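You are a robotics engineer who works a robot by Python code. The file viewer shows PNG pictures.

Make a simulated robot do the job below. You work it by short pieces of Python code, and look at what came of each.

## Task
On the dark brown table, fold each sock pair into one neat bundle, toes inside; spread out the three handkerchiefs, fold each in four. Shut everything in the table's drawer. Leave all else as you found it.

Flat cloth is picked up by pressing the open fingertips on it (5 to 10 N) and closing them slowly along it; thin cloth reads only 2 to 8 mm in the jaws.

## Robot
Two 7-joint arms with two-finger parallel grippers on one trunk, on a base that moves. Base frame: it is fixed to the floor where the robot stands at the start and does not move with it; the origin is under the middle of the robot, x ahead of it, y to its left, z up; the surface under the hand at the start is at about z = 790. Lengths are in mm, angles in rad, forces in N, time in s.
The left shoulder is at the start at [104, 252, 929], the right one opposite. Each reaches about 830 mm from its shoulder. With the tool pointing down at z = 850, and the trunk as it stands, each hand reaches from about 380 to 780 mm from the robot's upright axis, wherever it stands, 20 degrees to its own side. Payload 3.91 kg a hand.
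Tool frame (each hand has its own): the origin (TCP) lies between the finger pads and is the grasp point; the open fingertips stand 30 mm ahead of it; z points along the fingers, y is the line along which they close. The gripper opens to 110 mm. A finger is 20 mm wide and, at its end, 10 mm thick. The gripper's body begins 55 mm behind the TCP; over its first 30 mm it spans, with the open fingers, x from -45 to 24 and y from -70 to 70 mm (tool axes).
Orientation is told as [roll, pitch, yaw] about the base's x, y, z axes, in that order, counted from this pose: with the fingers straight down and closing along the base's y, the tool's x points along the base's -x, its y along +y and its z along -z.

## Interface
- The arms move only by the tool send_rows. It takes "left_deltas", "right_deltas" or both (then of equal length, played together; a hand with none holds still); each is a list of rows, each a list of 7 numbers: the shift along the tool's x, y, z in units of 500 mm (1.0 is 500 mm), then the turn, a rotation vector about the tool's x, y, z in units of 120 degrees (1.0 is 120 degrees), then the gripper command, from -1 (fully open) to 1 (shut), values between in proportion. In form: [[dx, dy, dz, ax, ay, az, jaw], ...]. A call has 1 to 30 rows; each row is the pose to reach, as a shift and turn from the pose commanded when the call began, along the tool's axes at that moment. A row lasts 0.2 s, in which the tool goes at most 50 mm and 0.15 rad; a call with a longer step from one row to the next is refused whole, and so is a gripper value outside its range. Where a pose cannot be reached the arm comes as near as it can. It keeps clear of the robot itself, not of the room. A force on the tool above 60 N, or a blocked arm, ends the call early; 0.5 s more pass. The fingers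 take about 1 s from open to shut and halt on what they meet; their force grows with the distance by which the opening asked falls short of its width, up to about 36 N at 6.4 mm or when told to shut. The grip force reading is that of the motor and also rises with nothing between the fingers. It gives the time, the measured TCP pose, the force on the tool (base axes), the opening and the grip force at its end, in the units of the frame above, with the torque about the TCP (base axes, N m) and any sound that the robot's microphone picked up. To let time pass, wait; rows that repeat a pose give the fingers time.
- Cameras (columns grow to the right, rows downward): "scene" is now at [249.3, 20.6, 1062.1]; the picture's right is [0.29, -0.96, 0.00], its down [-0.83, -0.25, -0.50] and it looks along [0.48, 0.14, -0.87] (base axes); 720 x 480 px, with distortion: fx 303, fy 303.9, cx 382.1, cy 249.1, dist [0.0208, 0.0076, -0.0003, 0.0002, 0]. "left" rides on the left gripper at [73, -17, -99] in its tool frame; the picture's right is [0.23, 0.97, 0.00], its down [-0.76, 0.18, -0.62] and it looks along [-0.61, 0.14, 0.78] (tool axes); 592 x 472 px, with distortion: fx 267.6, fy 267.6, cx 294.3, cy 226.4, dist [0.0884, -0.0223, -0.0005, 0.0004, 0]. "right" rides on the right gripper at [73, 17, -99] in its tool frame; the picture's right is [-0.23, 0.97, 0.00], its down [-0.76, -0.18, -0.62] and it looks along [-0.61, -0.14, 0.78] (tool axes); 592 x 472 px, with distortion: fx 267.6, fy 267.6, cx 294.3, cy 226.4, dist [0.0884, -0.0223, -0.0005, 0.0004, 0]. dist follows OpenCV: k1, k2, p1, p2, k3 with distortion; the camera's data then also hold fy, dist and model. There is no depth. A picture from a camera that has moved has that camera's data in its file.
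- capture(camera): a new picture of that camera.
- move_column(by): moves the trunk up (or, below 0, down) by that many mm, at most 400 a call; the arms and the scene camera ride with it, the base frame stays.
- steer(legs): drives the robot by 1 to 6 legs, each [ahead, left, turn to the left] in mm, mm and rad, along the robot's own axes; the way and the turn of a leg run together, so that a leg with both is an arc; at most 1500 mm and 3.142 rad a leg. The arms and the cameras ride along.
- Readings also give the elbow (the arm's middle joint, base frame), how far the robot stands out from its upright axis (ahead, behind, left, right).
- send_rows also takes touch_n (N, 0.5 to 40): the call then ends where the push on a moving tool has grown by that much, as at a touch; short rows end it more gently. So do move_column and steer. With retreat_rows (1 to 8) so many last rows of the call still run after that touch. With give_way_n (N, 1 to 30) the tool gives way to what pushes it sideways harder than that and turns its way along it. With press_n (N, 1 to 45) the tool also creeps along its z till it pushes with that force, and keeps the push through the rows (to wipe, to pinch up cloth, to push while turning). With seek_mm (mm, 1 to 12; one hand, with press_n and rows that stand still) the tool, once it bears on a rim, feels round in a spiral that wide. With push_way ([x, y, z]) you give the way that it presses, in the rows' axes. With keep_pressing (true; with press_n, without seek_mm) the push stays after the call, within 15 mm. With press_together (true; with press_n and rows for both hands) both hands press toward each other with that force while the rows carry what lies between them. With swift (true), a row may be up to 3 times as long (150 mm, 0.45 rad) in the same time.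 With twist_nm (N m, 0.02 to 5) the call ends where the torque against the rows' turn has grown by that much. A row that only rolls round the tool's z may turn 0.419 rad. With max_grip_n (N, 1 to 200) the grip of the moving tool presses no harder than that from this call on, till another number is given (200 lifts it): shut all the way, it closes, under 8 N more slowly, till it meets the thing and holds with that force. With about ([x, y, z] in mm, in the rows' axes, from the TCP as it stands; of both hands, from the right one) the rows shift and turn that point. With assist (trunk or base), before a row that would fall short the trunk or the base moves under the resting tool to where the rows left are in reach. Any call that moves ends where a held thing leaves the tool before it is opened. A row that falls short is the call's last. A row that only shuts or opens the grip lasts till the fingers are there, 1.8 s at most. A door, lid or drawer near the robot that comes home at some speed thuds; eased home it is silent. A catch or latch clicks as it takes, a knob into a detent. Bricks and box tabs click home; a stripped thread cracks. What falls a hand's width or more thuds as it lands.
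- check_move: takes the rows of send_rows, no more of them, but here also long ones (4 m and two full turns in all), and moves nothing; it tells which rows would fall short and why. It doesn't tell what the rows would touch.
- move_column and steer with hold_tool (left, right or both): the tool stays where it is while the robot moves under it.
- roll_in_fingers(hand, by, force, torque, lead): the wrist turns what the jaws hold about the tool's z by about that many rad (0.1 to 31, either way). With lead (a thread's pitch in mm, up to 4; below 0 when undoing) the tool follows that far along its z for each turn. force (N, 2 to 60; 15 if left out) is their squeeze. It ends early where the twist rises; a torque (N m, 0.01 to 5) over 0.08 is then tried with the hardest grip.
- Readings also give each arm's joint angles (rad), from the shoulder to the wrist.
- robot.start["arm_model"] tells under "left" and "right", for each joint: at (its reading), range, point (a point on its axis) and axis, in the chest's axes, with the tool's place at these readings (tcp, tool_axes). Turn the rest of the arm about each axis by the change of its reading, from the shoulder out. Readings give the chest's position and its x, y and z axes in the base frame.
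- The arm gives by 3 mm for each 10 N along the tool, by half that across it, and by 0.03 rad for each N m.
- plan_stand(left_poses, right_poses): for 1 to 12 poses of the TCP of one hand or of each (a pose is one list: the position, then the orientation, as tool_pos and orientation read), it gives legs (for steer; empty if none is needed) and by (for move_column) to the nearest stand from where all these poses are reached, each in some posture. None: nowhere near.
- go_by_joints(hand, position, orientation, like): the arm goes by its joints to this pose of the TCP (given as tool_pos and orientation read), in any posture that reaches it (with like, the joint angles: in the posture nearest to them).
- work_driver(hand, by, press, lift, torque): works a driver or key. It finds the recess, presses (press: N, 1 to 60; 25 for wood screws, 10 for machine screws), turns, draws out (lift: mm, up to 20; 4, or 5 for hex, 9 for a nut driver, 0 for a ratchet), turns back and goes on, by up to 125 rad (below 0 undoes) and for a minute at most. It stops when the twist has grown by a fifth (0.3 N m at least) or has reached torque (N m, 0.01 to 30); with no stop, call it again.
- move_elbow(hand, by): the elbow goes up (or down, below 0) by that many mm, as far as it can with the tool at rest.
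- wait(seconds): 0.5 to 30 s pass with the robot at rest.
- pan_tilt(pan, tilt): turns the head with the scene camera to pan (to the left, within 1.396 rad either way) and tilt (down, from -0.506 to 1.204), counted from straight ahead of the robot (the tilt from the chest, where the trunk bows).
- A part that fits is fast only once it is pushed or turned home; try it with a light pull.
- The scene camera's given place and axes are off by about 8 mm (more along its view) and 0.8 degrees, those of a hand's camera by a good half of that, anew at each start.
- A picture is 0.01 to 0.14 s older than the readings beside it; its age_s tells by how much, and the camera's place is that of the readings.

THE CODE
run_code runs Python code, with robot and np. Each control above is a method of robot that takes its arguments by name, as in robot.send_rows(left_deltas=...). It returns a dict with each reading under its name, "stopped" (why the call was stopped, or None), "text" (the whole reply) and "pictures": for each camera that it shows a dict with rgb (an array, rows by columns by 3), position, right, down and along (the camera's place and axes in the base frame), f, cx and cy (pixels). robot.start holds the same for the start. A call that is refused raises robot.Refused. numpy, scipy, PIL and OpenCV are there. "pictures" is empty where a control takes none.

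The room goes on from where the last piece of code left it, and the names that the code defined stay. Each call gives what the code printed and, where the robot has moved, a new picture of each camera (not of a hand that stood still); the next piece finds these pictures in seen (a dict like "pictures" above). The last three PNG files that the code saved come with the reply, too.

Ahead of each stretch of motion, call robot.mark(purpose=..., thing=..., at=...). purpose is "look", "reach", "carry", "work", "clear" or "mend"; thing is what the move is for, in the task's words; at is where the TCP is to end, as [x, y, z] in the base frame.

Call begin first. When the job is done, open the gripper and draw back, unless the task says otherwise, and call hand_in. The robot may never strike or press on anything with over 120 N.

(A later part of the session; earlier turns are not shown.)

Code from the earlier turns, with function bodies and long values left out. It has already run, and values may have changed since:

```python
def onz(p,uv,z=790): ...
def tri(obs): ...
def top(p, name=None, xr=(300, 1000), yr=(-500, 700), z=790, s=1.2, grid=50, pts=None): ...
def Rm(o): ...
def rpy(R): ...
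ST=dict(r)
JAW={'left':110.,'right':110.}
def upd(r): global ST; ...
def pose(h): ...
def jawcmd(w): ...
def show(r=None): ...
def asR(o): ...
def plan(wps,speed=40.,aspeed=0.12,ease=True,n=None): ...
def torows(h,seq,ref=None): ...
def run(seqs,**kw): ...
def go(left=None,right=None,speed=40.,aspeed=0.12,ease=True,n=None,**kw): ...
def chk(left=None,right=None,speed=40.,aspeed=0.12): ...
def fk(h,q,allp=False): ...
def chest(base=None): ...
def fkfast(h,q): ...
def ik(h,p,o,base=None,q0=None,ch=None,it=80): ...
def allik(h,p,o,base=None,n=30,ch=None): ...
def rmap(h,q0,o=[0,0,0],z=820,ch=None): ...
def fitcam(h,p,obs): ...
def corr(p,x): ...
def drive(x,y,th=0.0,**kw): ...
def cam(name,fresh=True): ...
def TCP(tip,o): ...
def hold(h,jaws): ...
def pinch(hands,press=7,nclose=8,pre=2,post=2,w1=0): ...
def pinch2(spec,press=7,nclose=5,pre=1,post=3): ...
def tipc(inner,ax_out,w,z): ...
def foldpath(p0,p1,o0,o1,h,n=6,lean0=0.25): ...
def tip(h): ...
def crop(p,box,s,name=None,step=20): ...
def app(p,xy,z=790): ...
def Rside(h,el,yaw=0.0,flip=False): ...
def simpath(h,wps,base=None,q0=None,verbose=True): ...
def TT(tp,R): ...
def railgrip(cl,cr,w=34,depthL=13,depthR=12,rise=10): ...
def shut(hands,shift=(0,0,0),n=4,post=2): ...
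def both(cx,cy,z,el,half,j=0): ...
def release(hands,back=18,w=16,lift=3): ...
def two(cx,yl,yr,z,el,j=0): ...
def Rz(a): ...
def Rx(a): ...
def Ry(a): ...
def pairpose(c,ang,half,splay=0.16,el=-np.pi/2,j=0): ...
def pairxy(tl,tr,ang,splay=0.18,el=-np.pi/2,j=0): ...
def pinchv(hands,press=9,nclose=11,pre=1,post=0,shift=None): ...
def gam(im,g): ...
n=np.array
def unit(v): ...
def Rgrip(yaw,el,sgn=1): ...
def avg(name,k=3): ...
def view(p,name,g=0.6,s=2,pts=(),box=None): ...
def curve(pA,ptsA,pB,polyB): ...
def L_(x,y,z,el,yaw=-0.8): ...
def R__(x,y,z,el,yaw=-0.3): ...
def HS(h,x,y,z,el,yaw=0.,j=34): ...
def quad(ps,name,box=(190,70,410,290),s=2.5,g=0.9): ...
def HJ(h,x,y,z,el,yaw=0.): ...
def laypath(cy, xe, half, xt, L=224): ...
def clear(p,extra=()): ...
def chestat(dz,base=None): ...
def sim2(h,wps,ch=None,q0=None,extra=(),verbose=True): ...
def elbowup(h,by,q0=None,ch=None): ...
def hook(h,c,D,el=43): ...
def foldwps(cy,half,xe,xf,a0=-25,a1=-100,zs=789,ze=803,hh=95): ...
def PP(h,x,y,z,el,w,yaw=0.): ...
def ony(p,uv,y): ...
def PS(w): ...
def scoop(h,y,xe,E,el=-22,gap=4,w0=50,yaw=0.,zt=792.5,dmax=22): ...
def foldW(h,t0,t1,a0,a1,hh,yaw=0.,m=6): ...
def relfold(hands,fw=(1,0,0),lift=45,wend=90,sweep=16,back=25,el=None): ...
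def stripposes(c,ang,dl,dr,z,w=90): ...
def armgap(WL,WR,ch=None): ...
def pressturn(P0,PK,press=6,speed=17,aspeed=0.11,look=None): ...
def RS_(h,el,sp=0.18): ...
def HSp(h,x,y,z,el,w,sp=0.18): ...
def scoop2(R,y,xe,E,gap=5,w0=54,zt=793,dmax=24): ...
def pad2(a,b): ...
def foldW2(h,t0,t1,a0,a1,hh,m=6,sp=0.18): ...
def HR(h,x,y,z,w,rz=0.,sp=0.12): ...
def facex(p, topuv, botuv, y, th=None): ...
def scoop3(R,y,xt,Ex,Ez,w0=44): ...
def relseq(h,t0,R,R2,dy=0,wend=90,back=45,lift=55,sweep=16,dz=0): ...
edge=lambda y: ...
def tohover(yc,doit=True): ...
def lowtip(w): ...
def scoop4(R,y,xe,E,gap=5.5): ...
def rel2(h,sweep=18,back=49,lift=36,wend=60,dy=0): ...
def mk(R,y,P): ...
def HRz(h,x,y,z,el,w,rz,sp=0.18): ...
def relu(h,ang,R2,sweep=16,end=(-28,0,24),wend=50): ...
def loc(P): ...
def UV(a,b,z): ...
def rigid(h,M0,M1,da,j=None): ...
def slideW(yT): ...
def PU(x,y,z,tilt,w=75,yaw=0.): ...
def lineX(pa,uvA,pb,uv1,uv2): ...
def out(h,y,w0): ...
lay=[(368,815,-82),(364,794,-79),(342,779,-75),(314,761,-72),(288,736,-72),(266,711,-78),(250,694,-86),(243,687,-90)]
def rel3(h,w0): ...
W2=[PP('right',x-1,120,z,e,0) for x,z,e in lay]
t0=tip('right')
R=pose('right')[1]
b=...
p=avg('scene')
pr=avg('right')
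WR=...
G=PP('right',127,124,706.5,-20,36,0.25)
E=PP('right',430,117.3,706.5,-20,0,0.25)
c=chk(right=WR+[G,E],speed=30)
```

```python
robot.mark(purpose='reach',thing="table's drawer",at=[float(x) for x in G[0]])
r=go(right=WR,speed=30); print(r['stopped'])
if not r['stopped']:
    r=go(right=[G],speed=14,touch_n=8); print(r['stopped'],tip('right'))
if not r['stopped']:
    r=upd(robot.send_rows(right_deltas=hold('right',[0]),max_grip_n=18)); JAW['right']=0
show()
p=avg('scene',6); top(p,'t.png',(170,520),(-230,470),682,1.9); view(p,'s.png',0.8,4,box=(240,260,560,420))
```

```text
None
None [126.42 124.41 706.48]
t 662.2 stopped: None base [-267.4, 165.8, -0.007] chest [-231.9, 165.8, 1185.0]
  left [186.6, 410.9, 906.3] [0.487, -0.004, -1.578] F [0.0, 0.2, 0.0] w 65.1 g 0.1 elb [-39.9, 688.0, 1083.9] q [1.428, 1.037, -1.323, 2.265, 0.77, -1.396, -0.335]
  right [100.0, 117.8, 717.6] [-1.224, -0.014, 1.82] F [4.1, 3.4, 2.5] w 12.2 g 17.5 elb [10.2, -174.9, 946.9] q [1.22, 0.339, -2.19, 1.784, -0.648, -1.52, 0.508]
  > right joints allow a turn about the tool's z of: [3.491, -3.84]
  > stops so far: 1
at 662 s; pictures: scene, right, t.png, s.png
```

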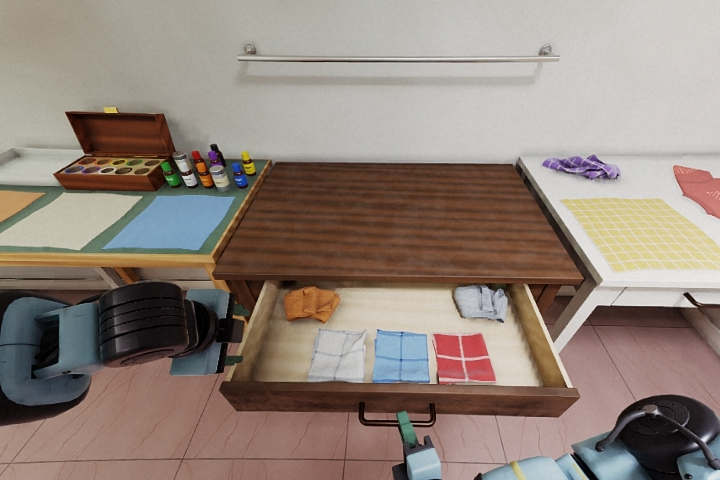

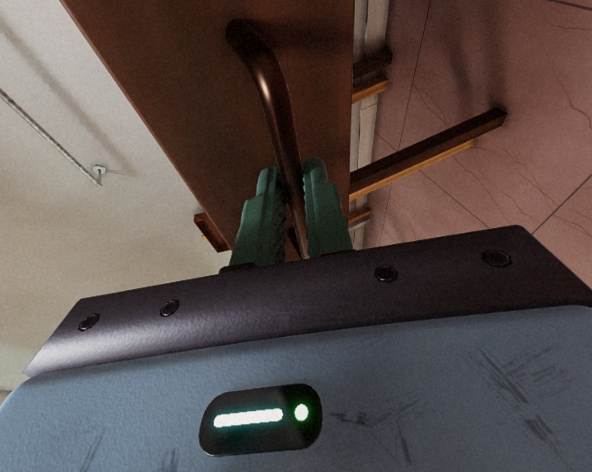

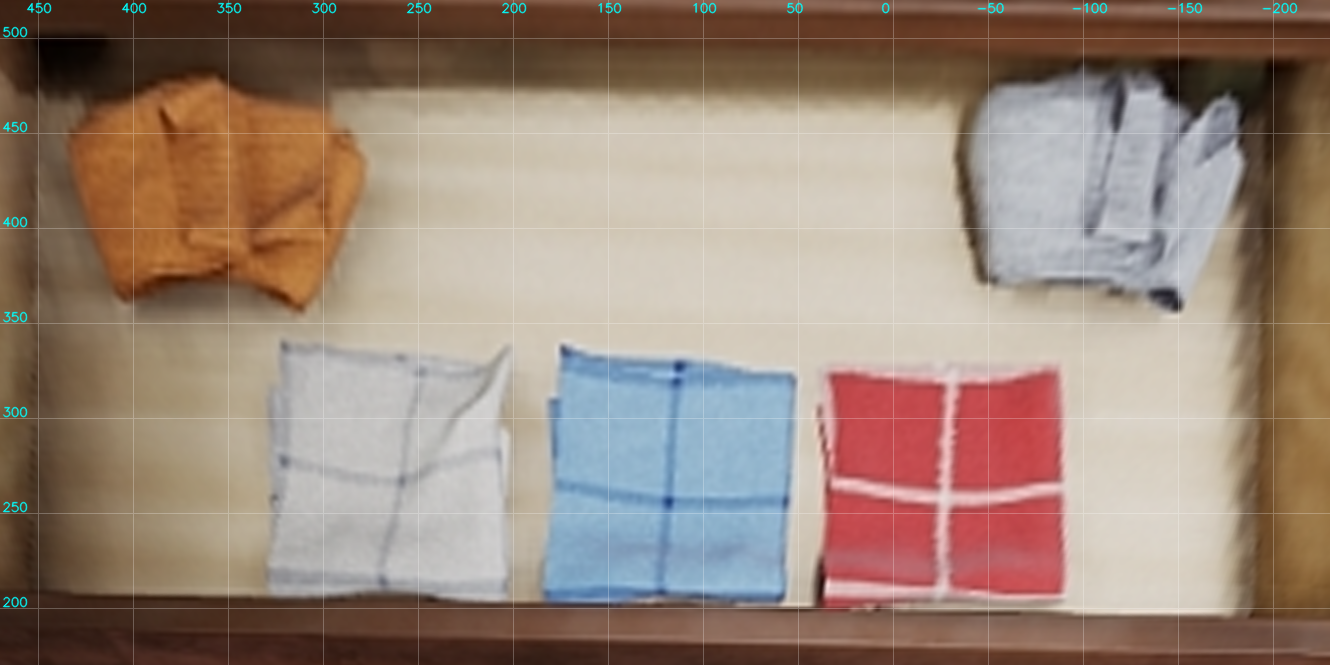

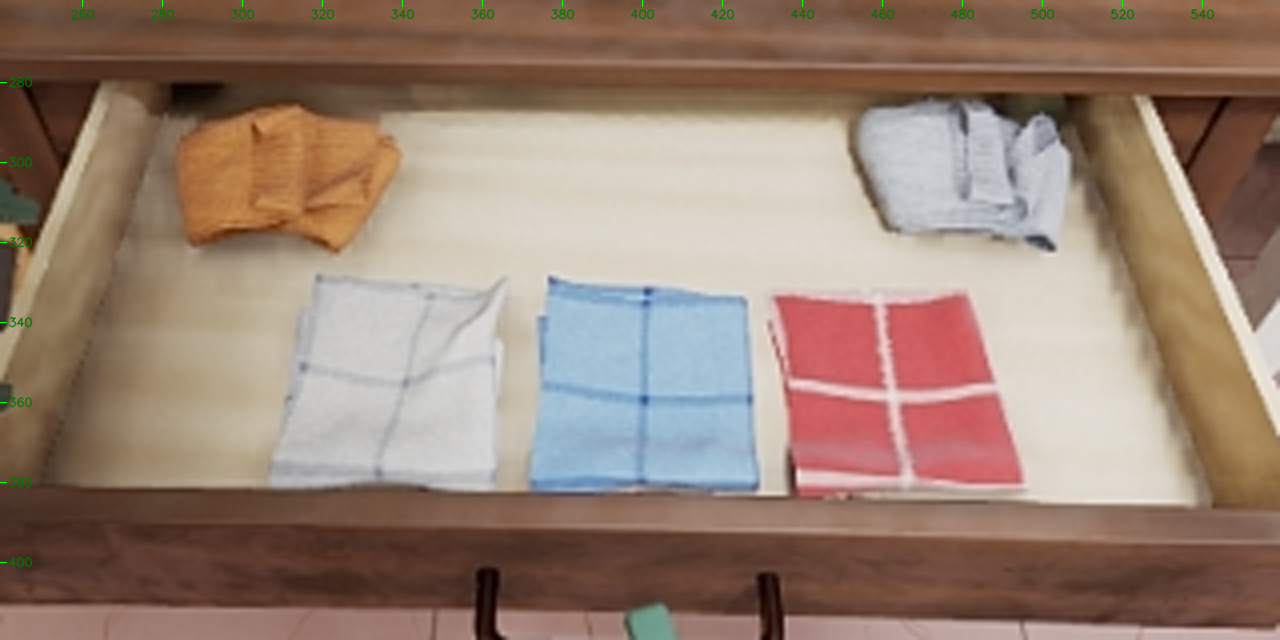

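```python
P,R=pose('right'); dirv=n([1,-0.0225,0])
robot.mark(purpose='work',thing="table's drawer",at=[float(x) for x in P+dirv*301])
r=go(right=[(P+dirv*280,R,0)],speed=16,give_way_n=7); print(r['stopped'],pose('right')[0],ST['right_force'])
if not r['stopped']:
    P2,R=pose('right')
    r=go(right=[(P2+dirv*30,R,0)],speed=3,ease=False,touch_n=9)
show()
p=avg('scene'); view(p,'s.png',0.6,3,box=(200,220,600,400))
```

```text
None [379.7 110.5 719.4] [-1.5, 0.5, 6.2]
t 669.5 stopped: stopped in row 10 (right hand): the force on the tool changed by as much as was asked; the commanded pose now lies on the row's line, as far along as the tool got base [-267.3, 165.7, -0.007] chest [-232.7, 165.4, 1185.0]
  left [186.0, 410.6, 906.9] [0.487, -0.004, -1.578] F [0.3, 0.2, 0.1] w 65.1 g 0.0 elb [-39.9, 688.0, 1083.9] q [1.428, 1.037, -1.323, 2.265, 0.77, -1.396, -0.335]
  right [400.6, 110.4, 718.9] [-1.239, -0.033, 1.815] F [-1.2, 0.1, 3.8] w 11.5 g 16.1 elb [54.2, -96.0, 979.3] q [1.358, 0.108, -1.904, 0.798, -0.63, -0.635, 0.745]
  > right joints allow a turn about the tool's z of: [5.236, -4.014]
  > heard: thud
  > stops so far: 1
  > stopped in row 10 (right hand): the force on the tool changed by as much as was asked; the commanded pose now lies on the row's line, as far along as the tool got
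at 670 s; pictures: scene, right, s.png
```

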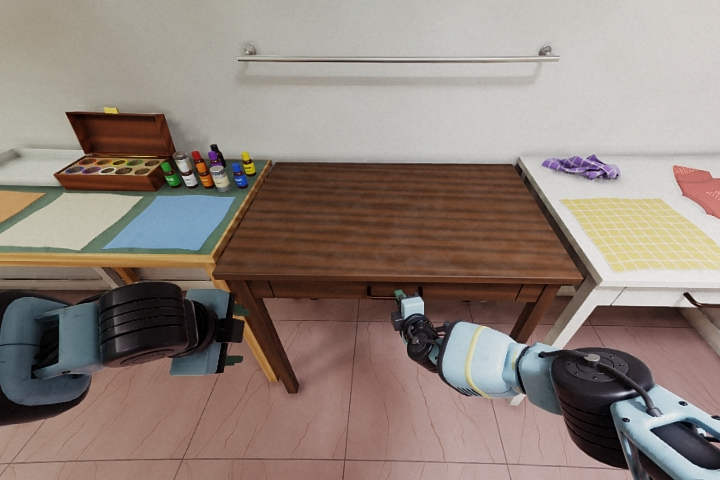

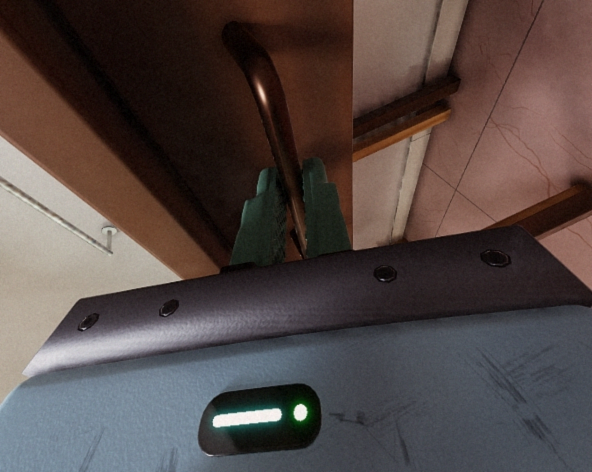

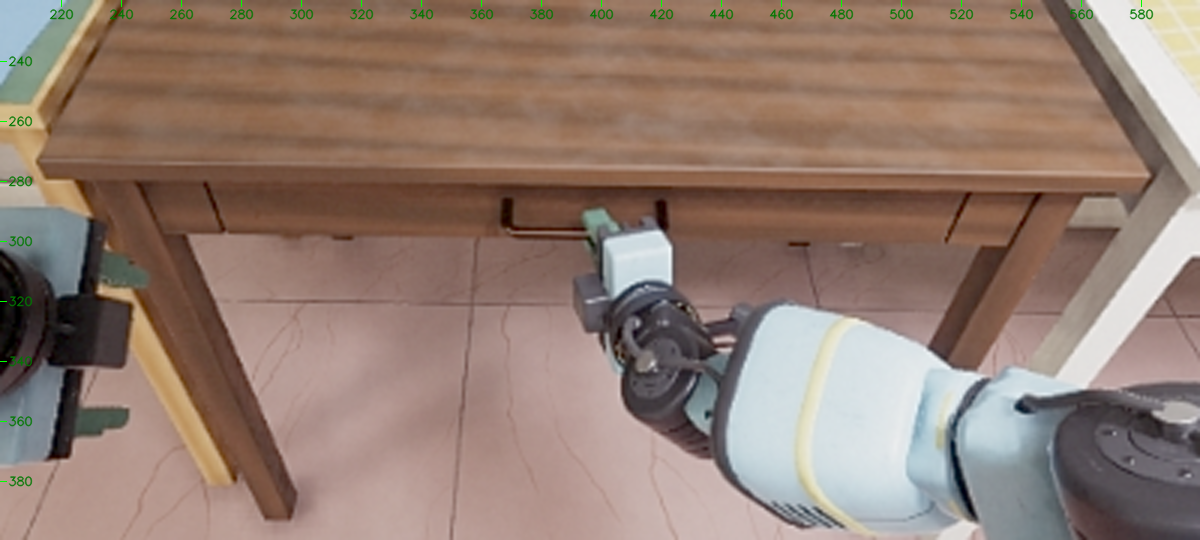

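```python
P,R=pose('right'); z=R[:,2]
Wend=PP('right',215,-20,830,-40,66,0.1)
robot.mark(purpose='clear',thing="table's drawer",at=[float(x) for x in Wend[0]])
r=run({'right':[(P,R,24),(P,R,36),(P-z*6,R,42)]},max_grip_n=200)
WR=[(P-z*40,R,48),PP('right',320,75,755,-26,58,0.2),Wend]
c=chk(right=WR,speed=32)
if 'every row' in c['text']: r=go(right=WR,speed=32)
show()
p=avg('scene',5); view(p,'s.png',0.6,2); view(p,'s2.png',0.5,3,box=(200,250,600,340))
pr=avg('right'); view(pr,'r.png',0.6,2)
print('bar',onz(p,(394,297),712.5))
```

```text
11 rows: every row is in reach
t 674.0 stopped: None base [-267.4, 165.7, -0.007] chest [-232.0, 165.6, 1185.0]
  left [186.5, 410.8, 906.4] [0.487, -0.004, -1.578] F [0.0, -0.1, 0.2] w 65.1 g 0.1 elb [-39.9, 688.0, 1083.9] q [1.428, 1.037, -1.323, 2.265, 0.77, -1.395, -0.335]
  right [193.1, -22.6, 850.2] [-0.869, 0.002, 1.672] F [1.9, 1.0, 0.1] w 64.5 g 0.1 elb [9.1, -318.9, 1090.8] q [1.646, 0.848, -1.965, 2.227, 0.063, -1.239, 0.171]
  > right joints allow a turn about the tool's z of: [4.538, -3.665]
  > stops so far: 1
bar [414.24 128.8  712.5 ]
at 674 s; pictures: scene, right, s.png, s2.png, r.png
```

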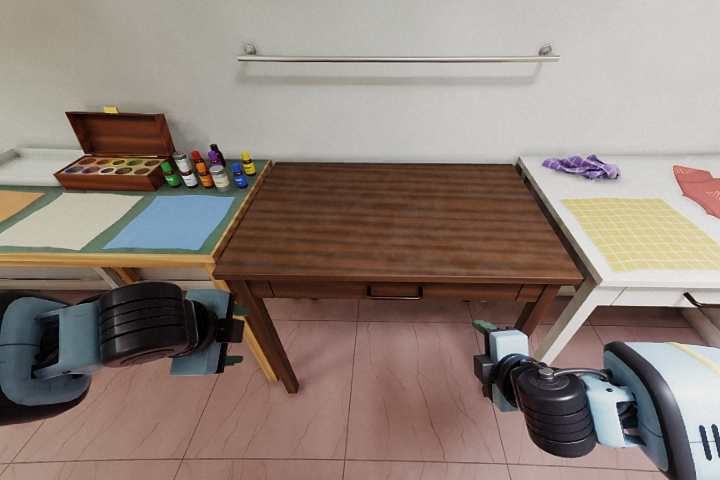

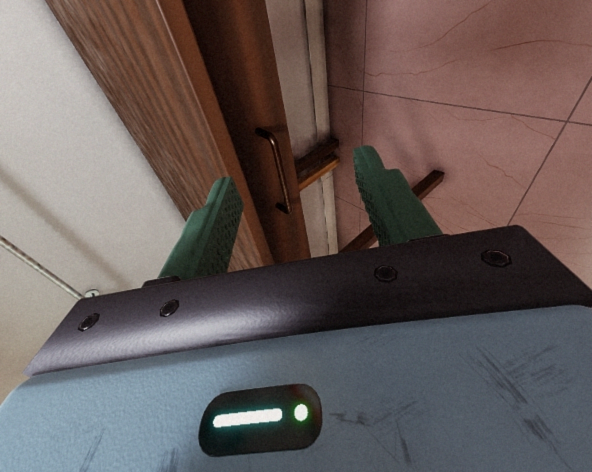

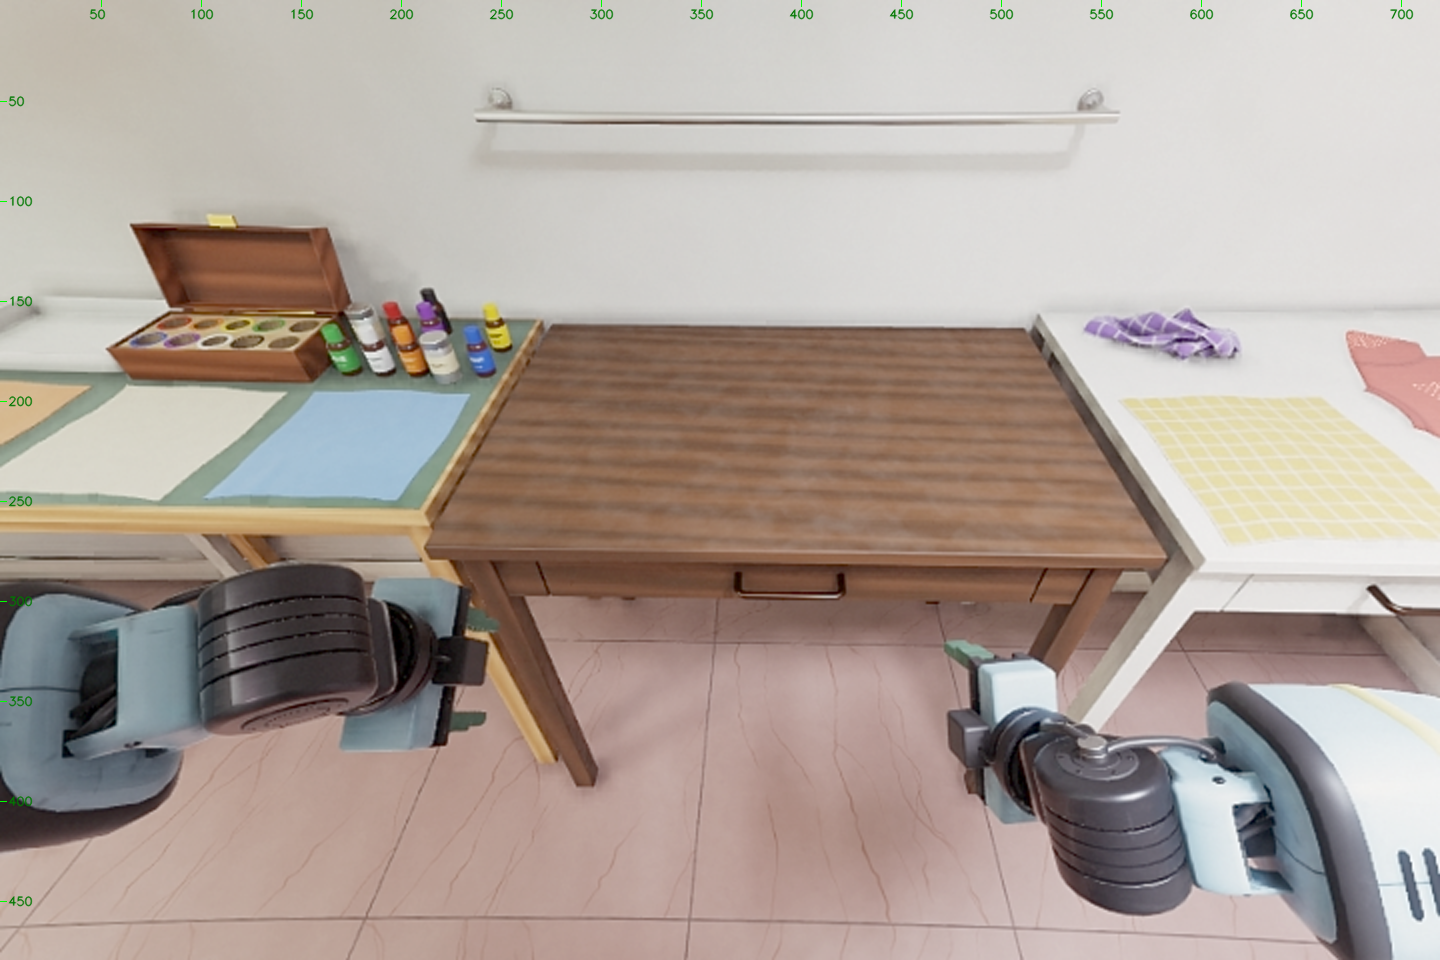

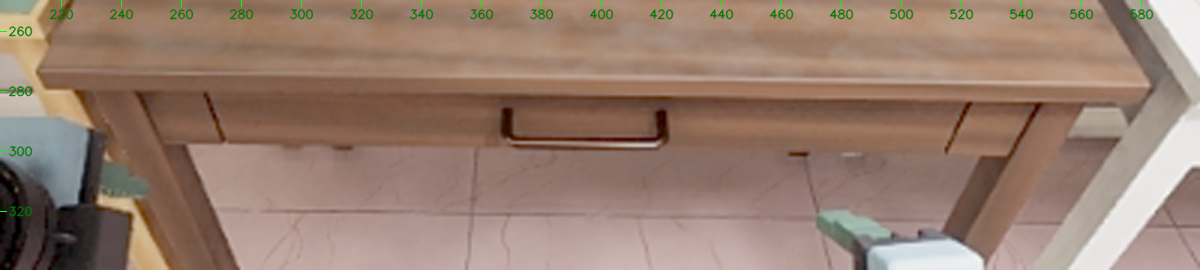

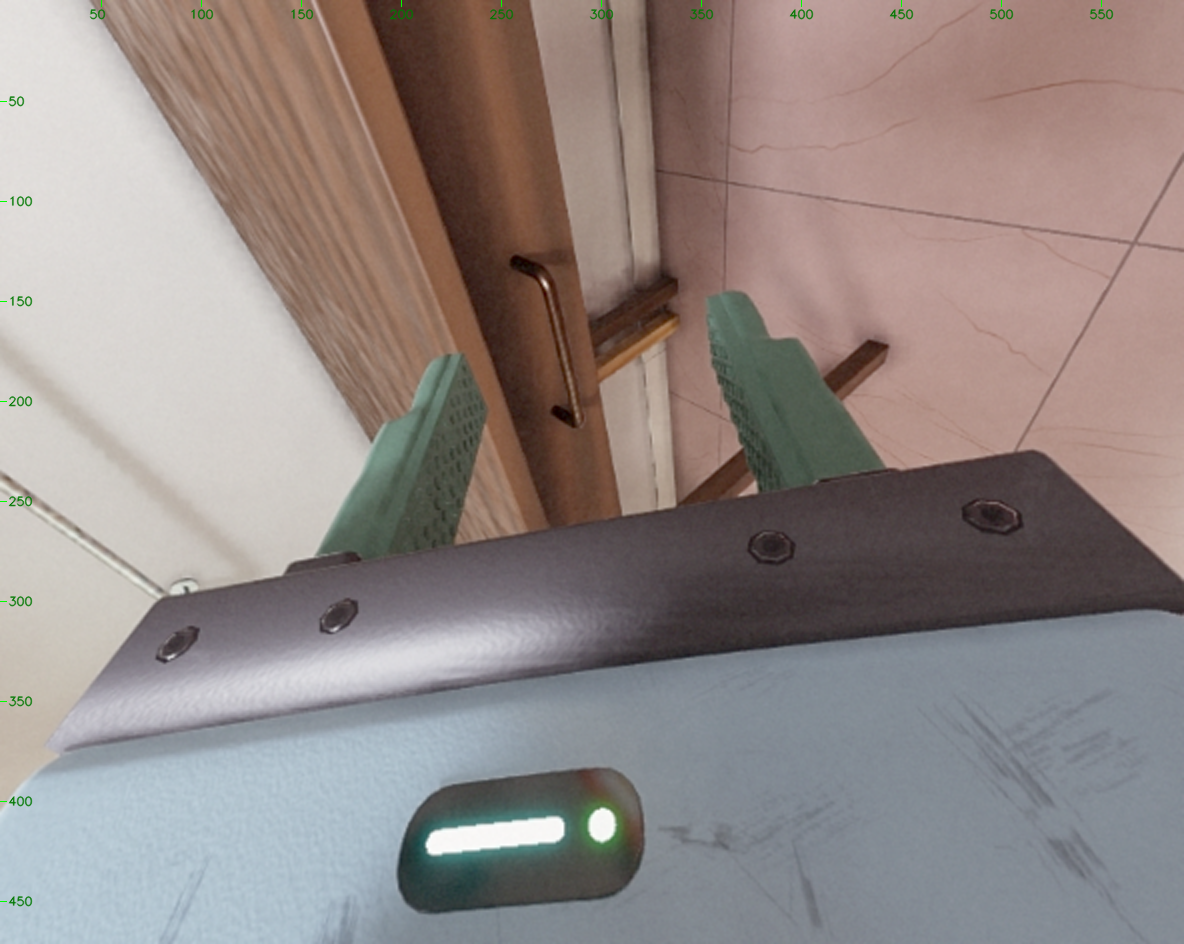

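Request:
hand_in()

```text
Handed in.
```

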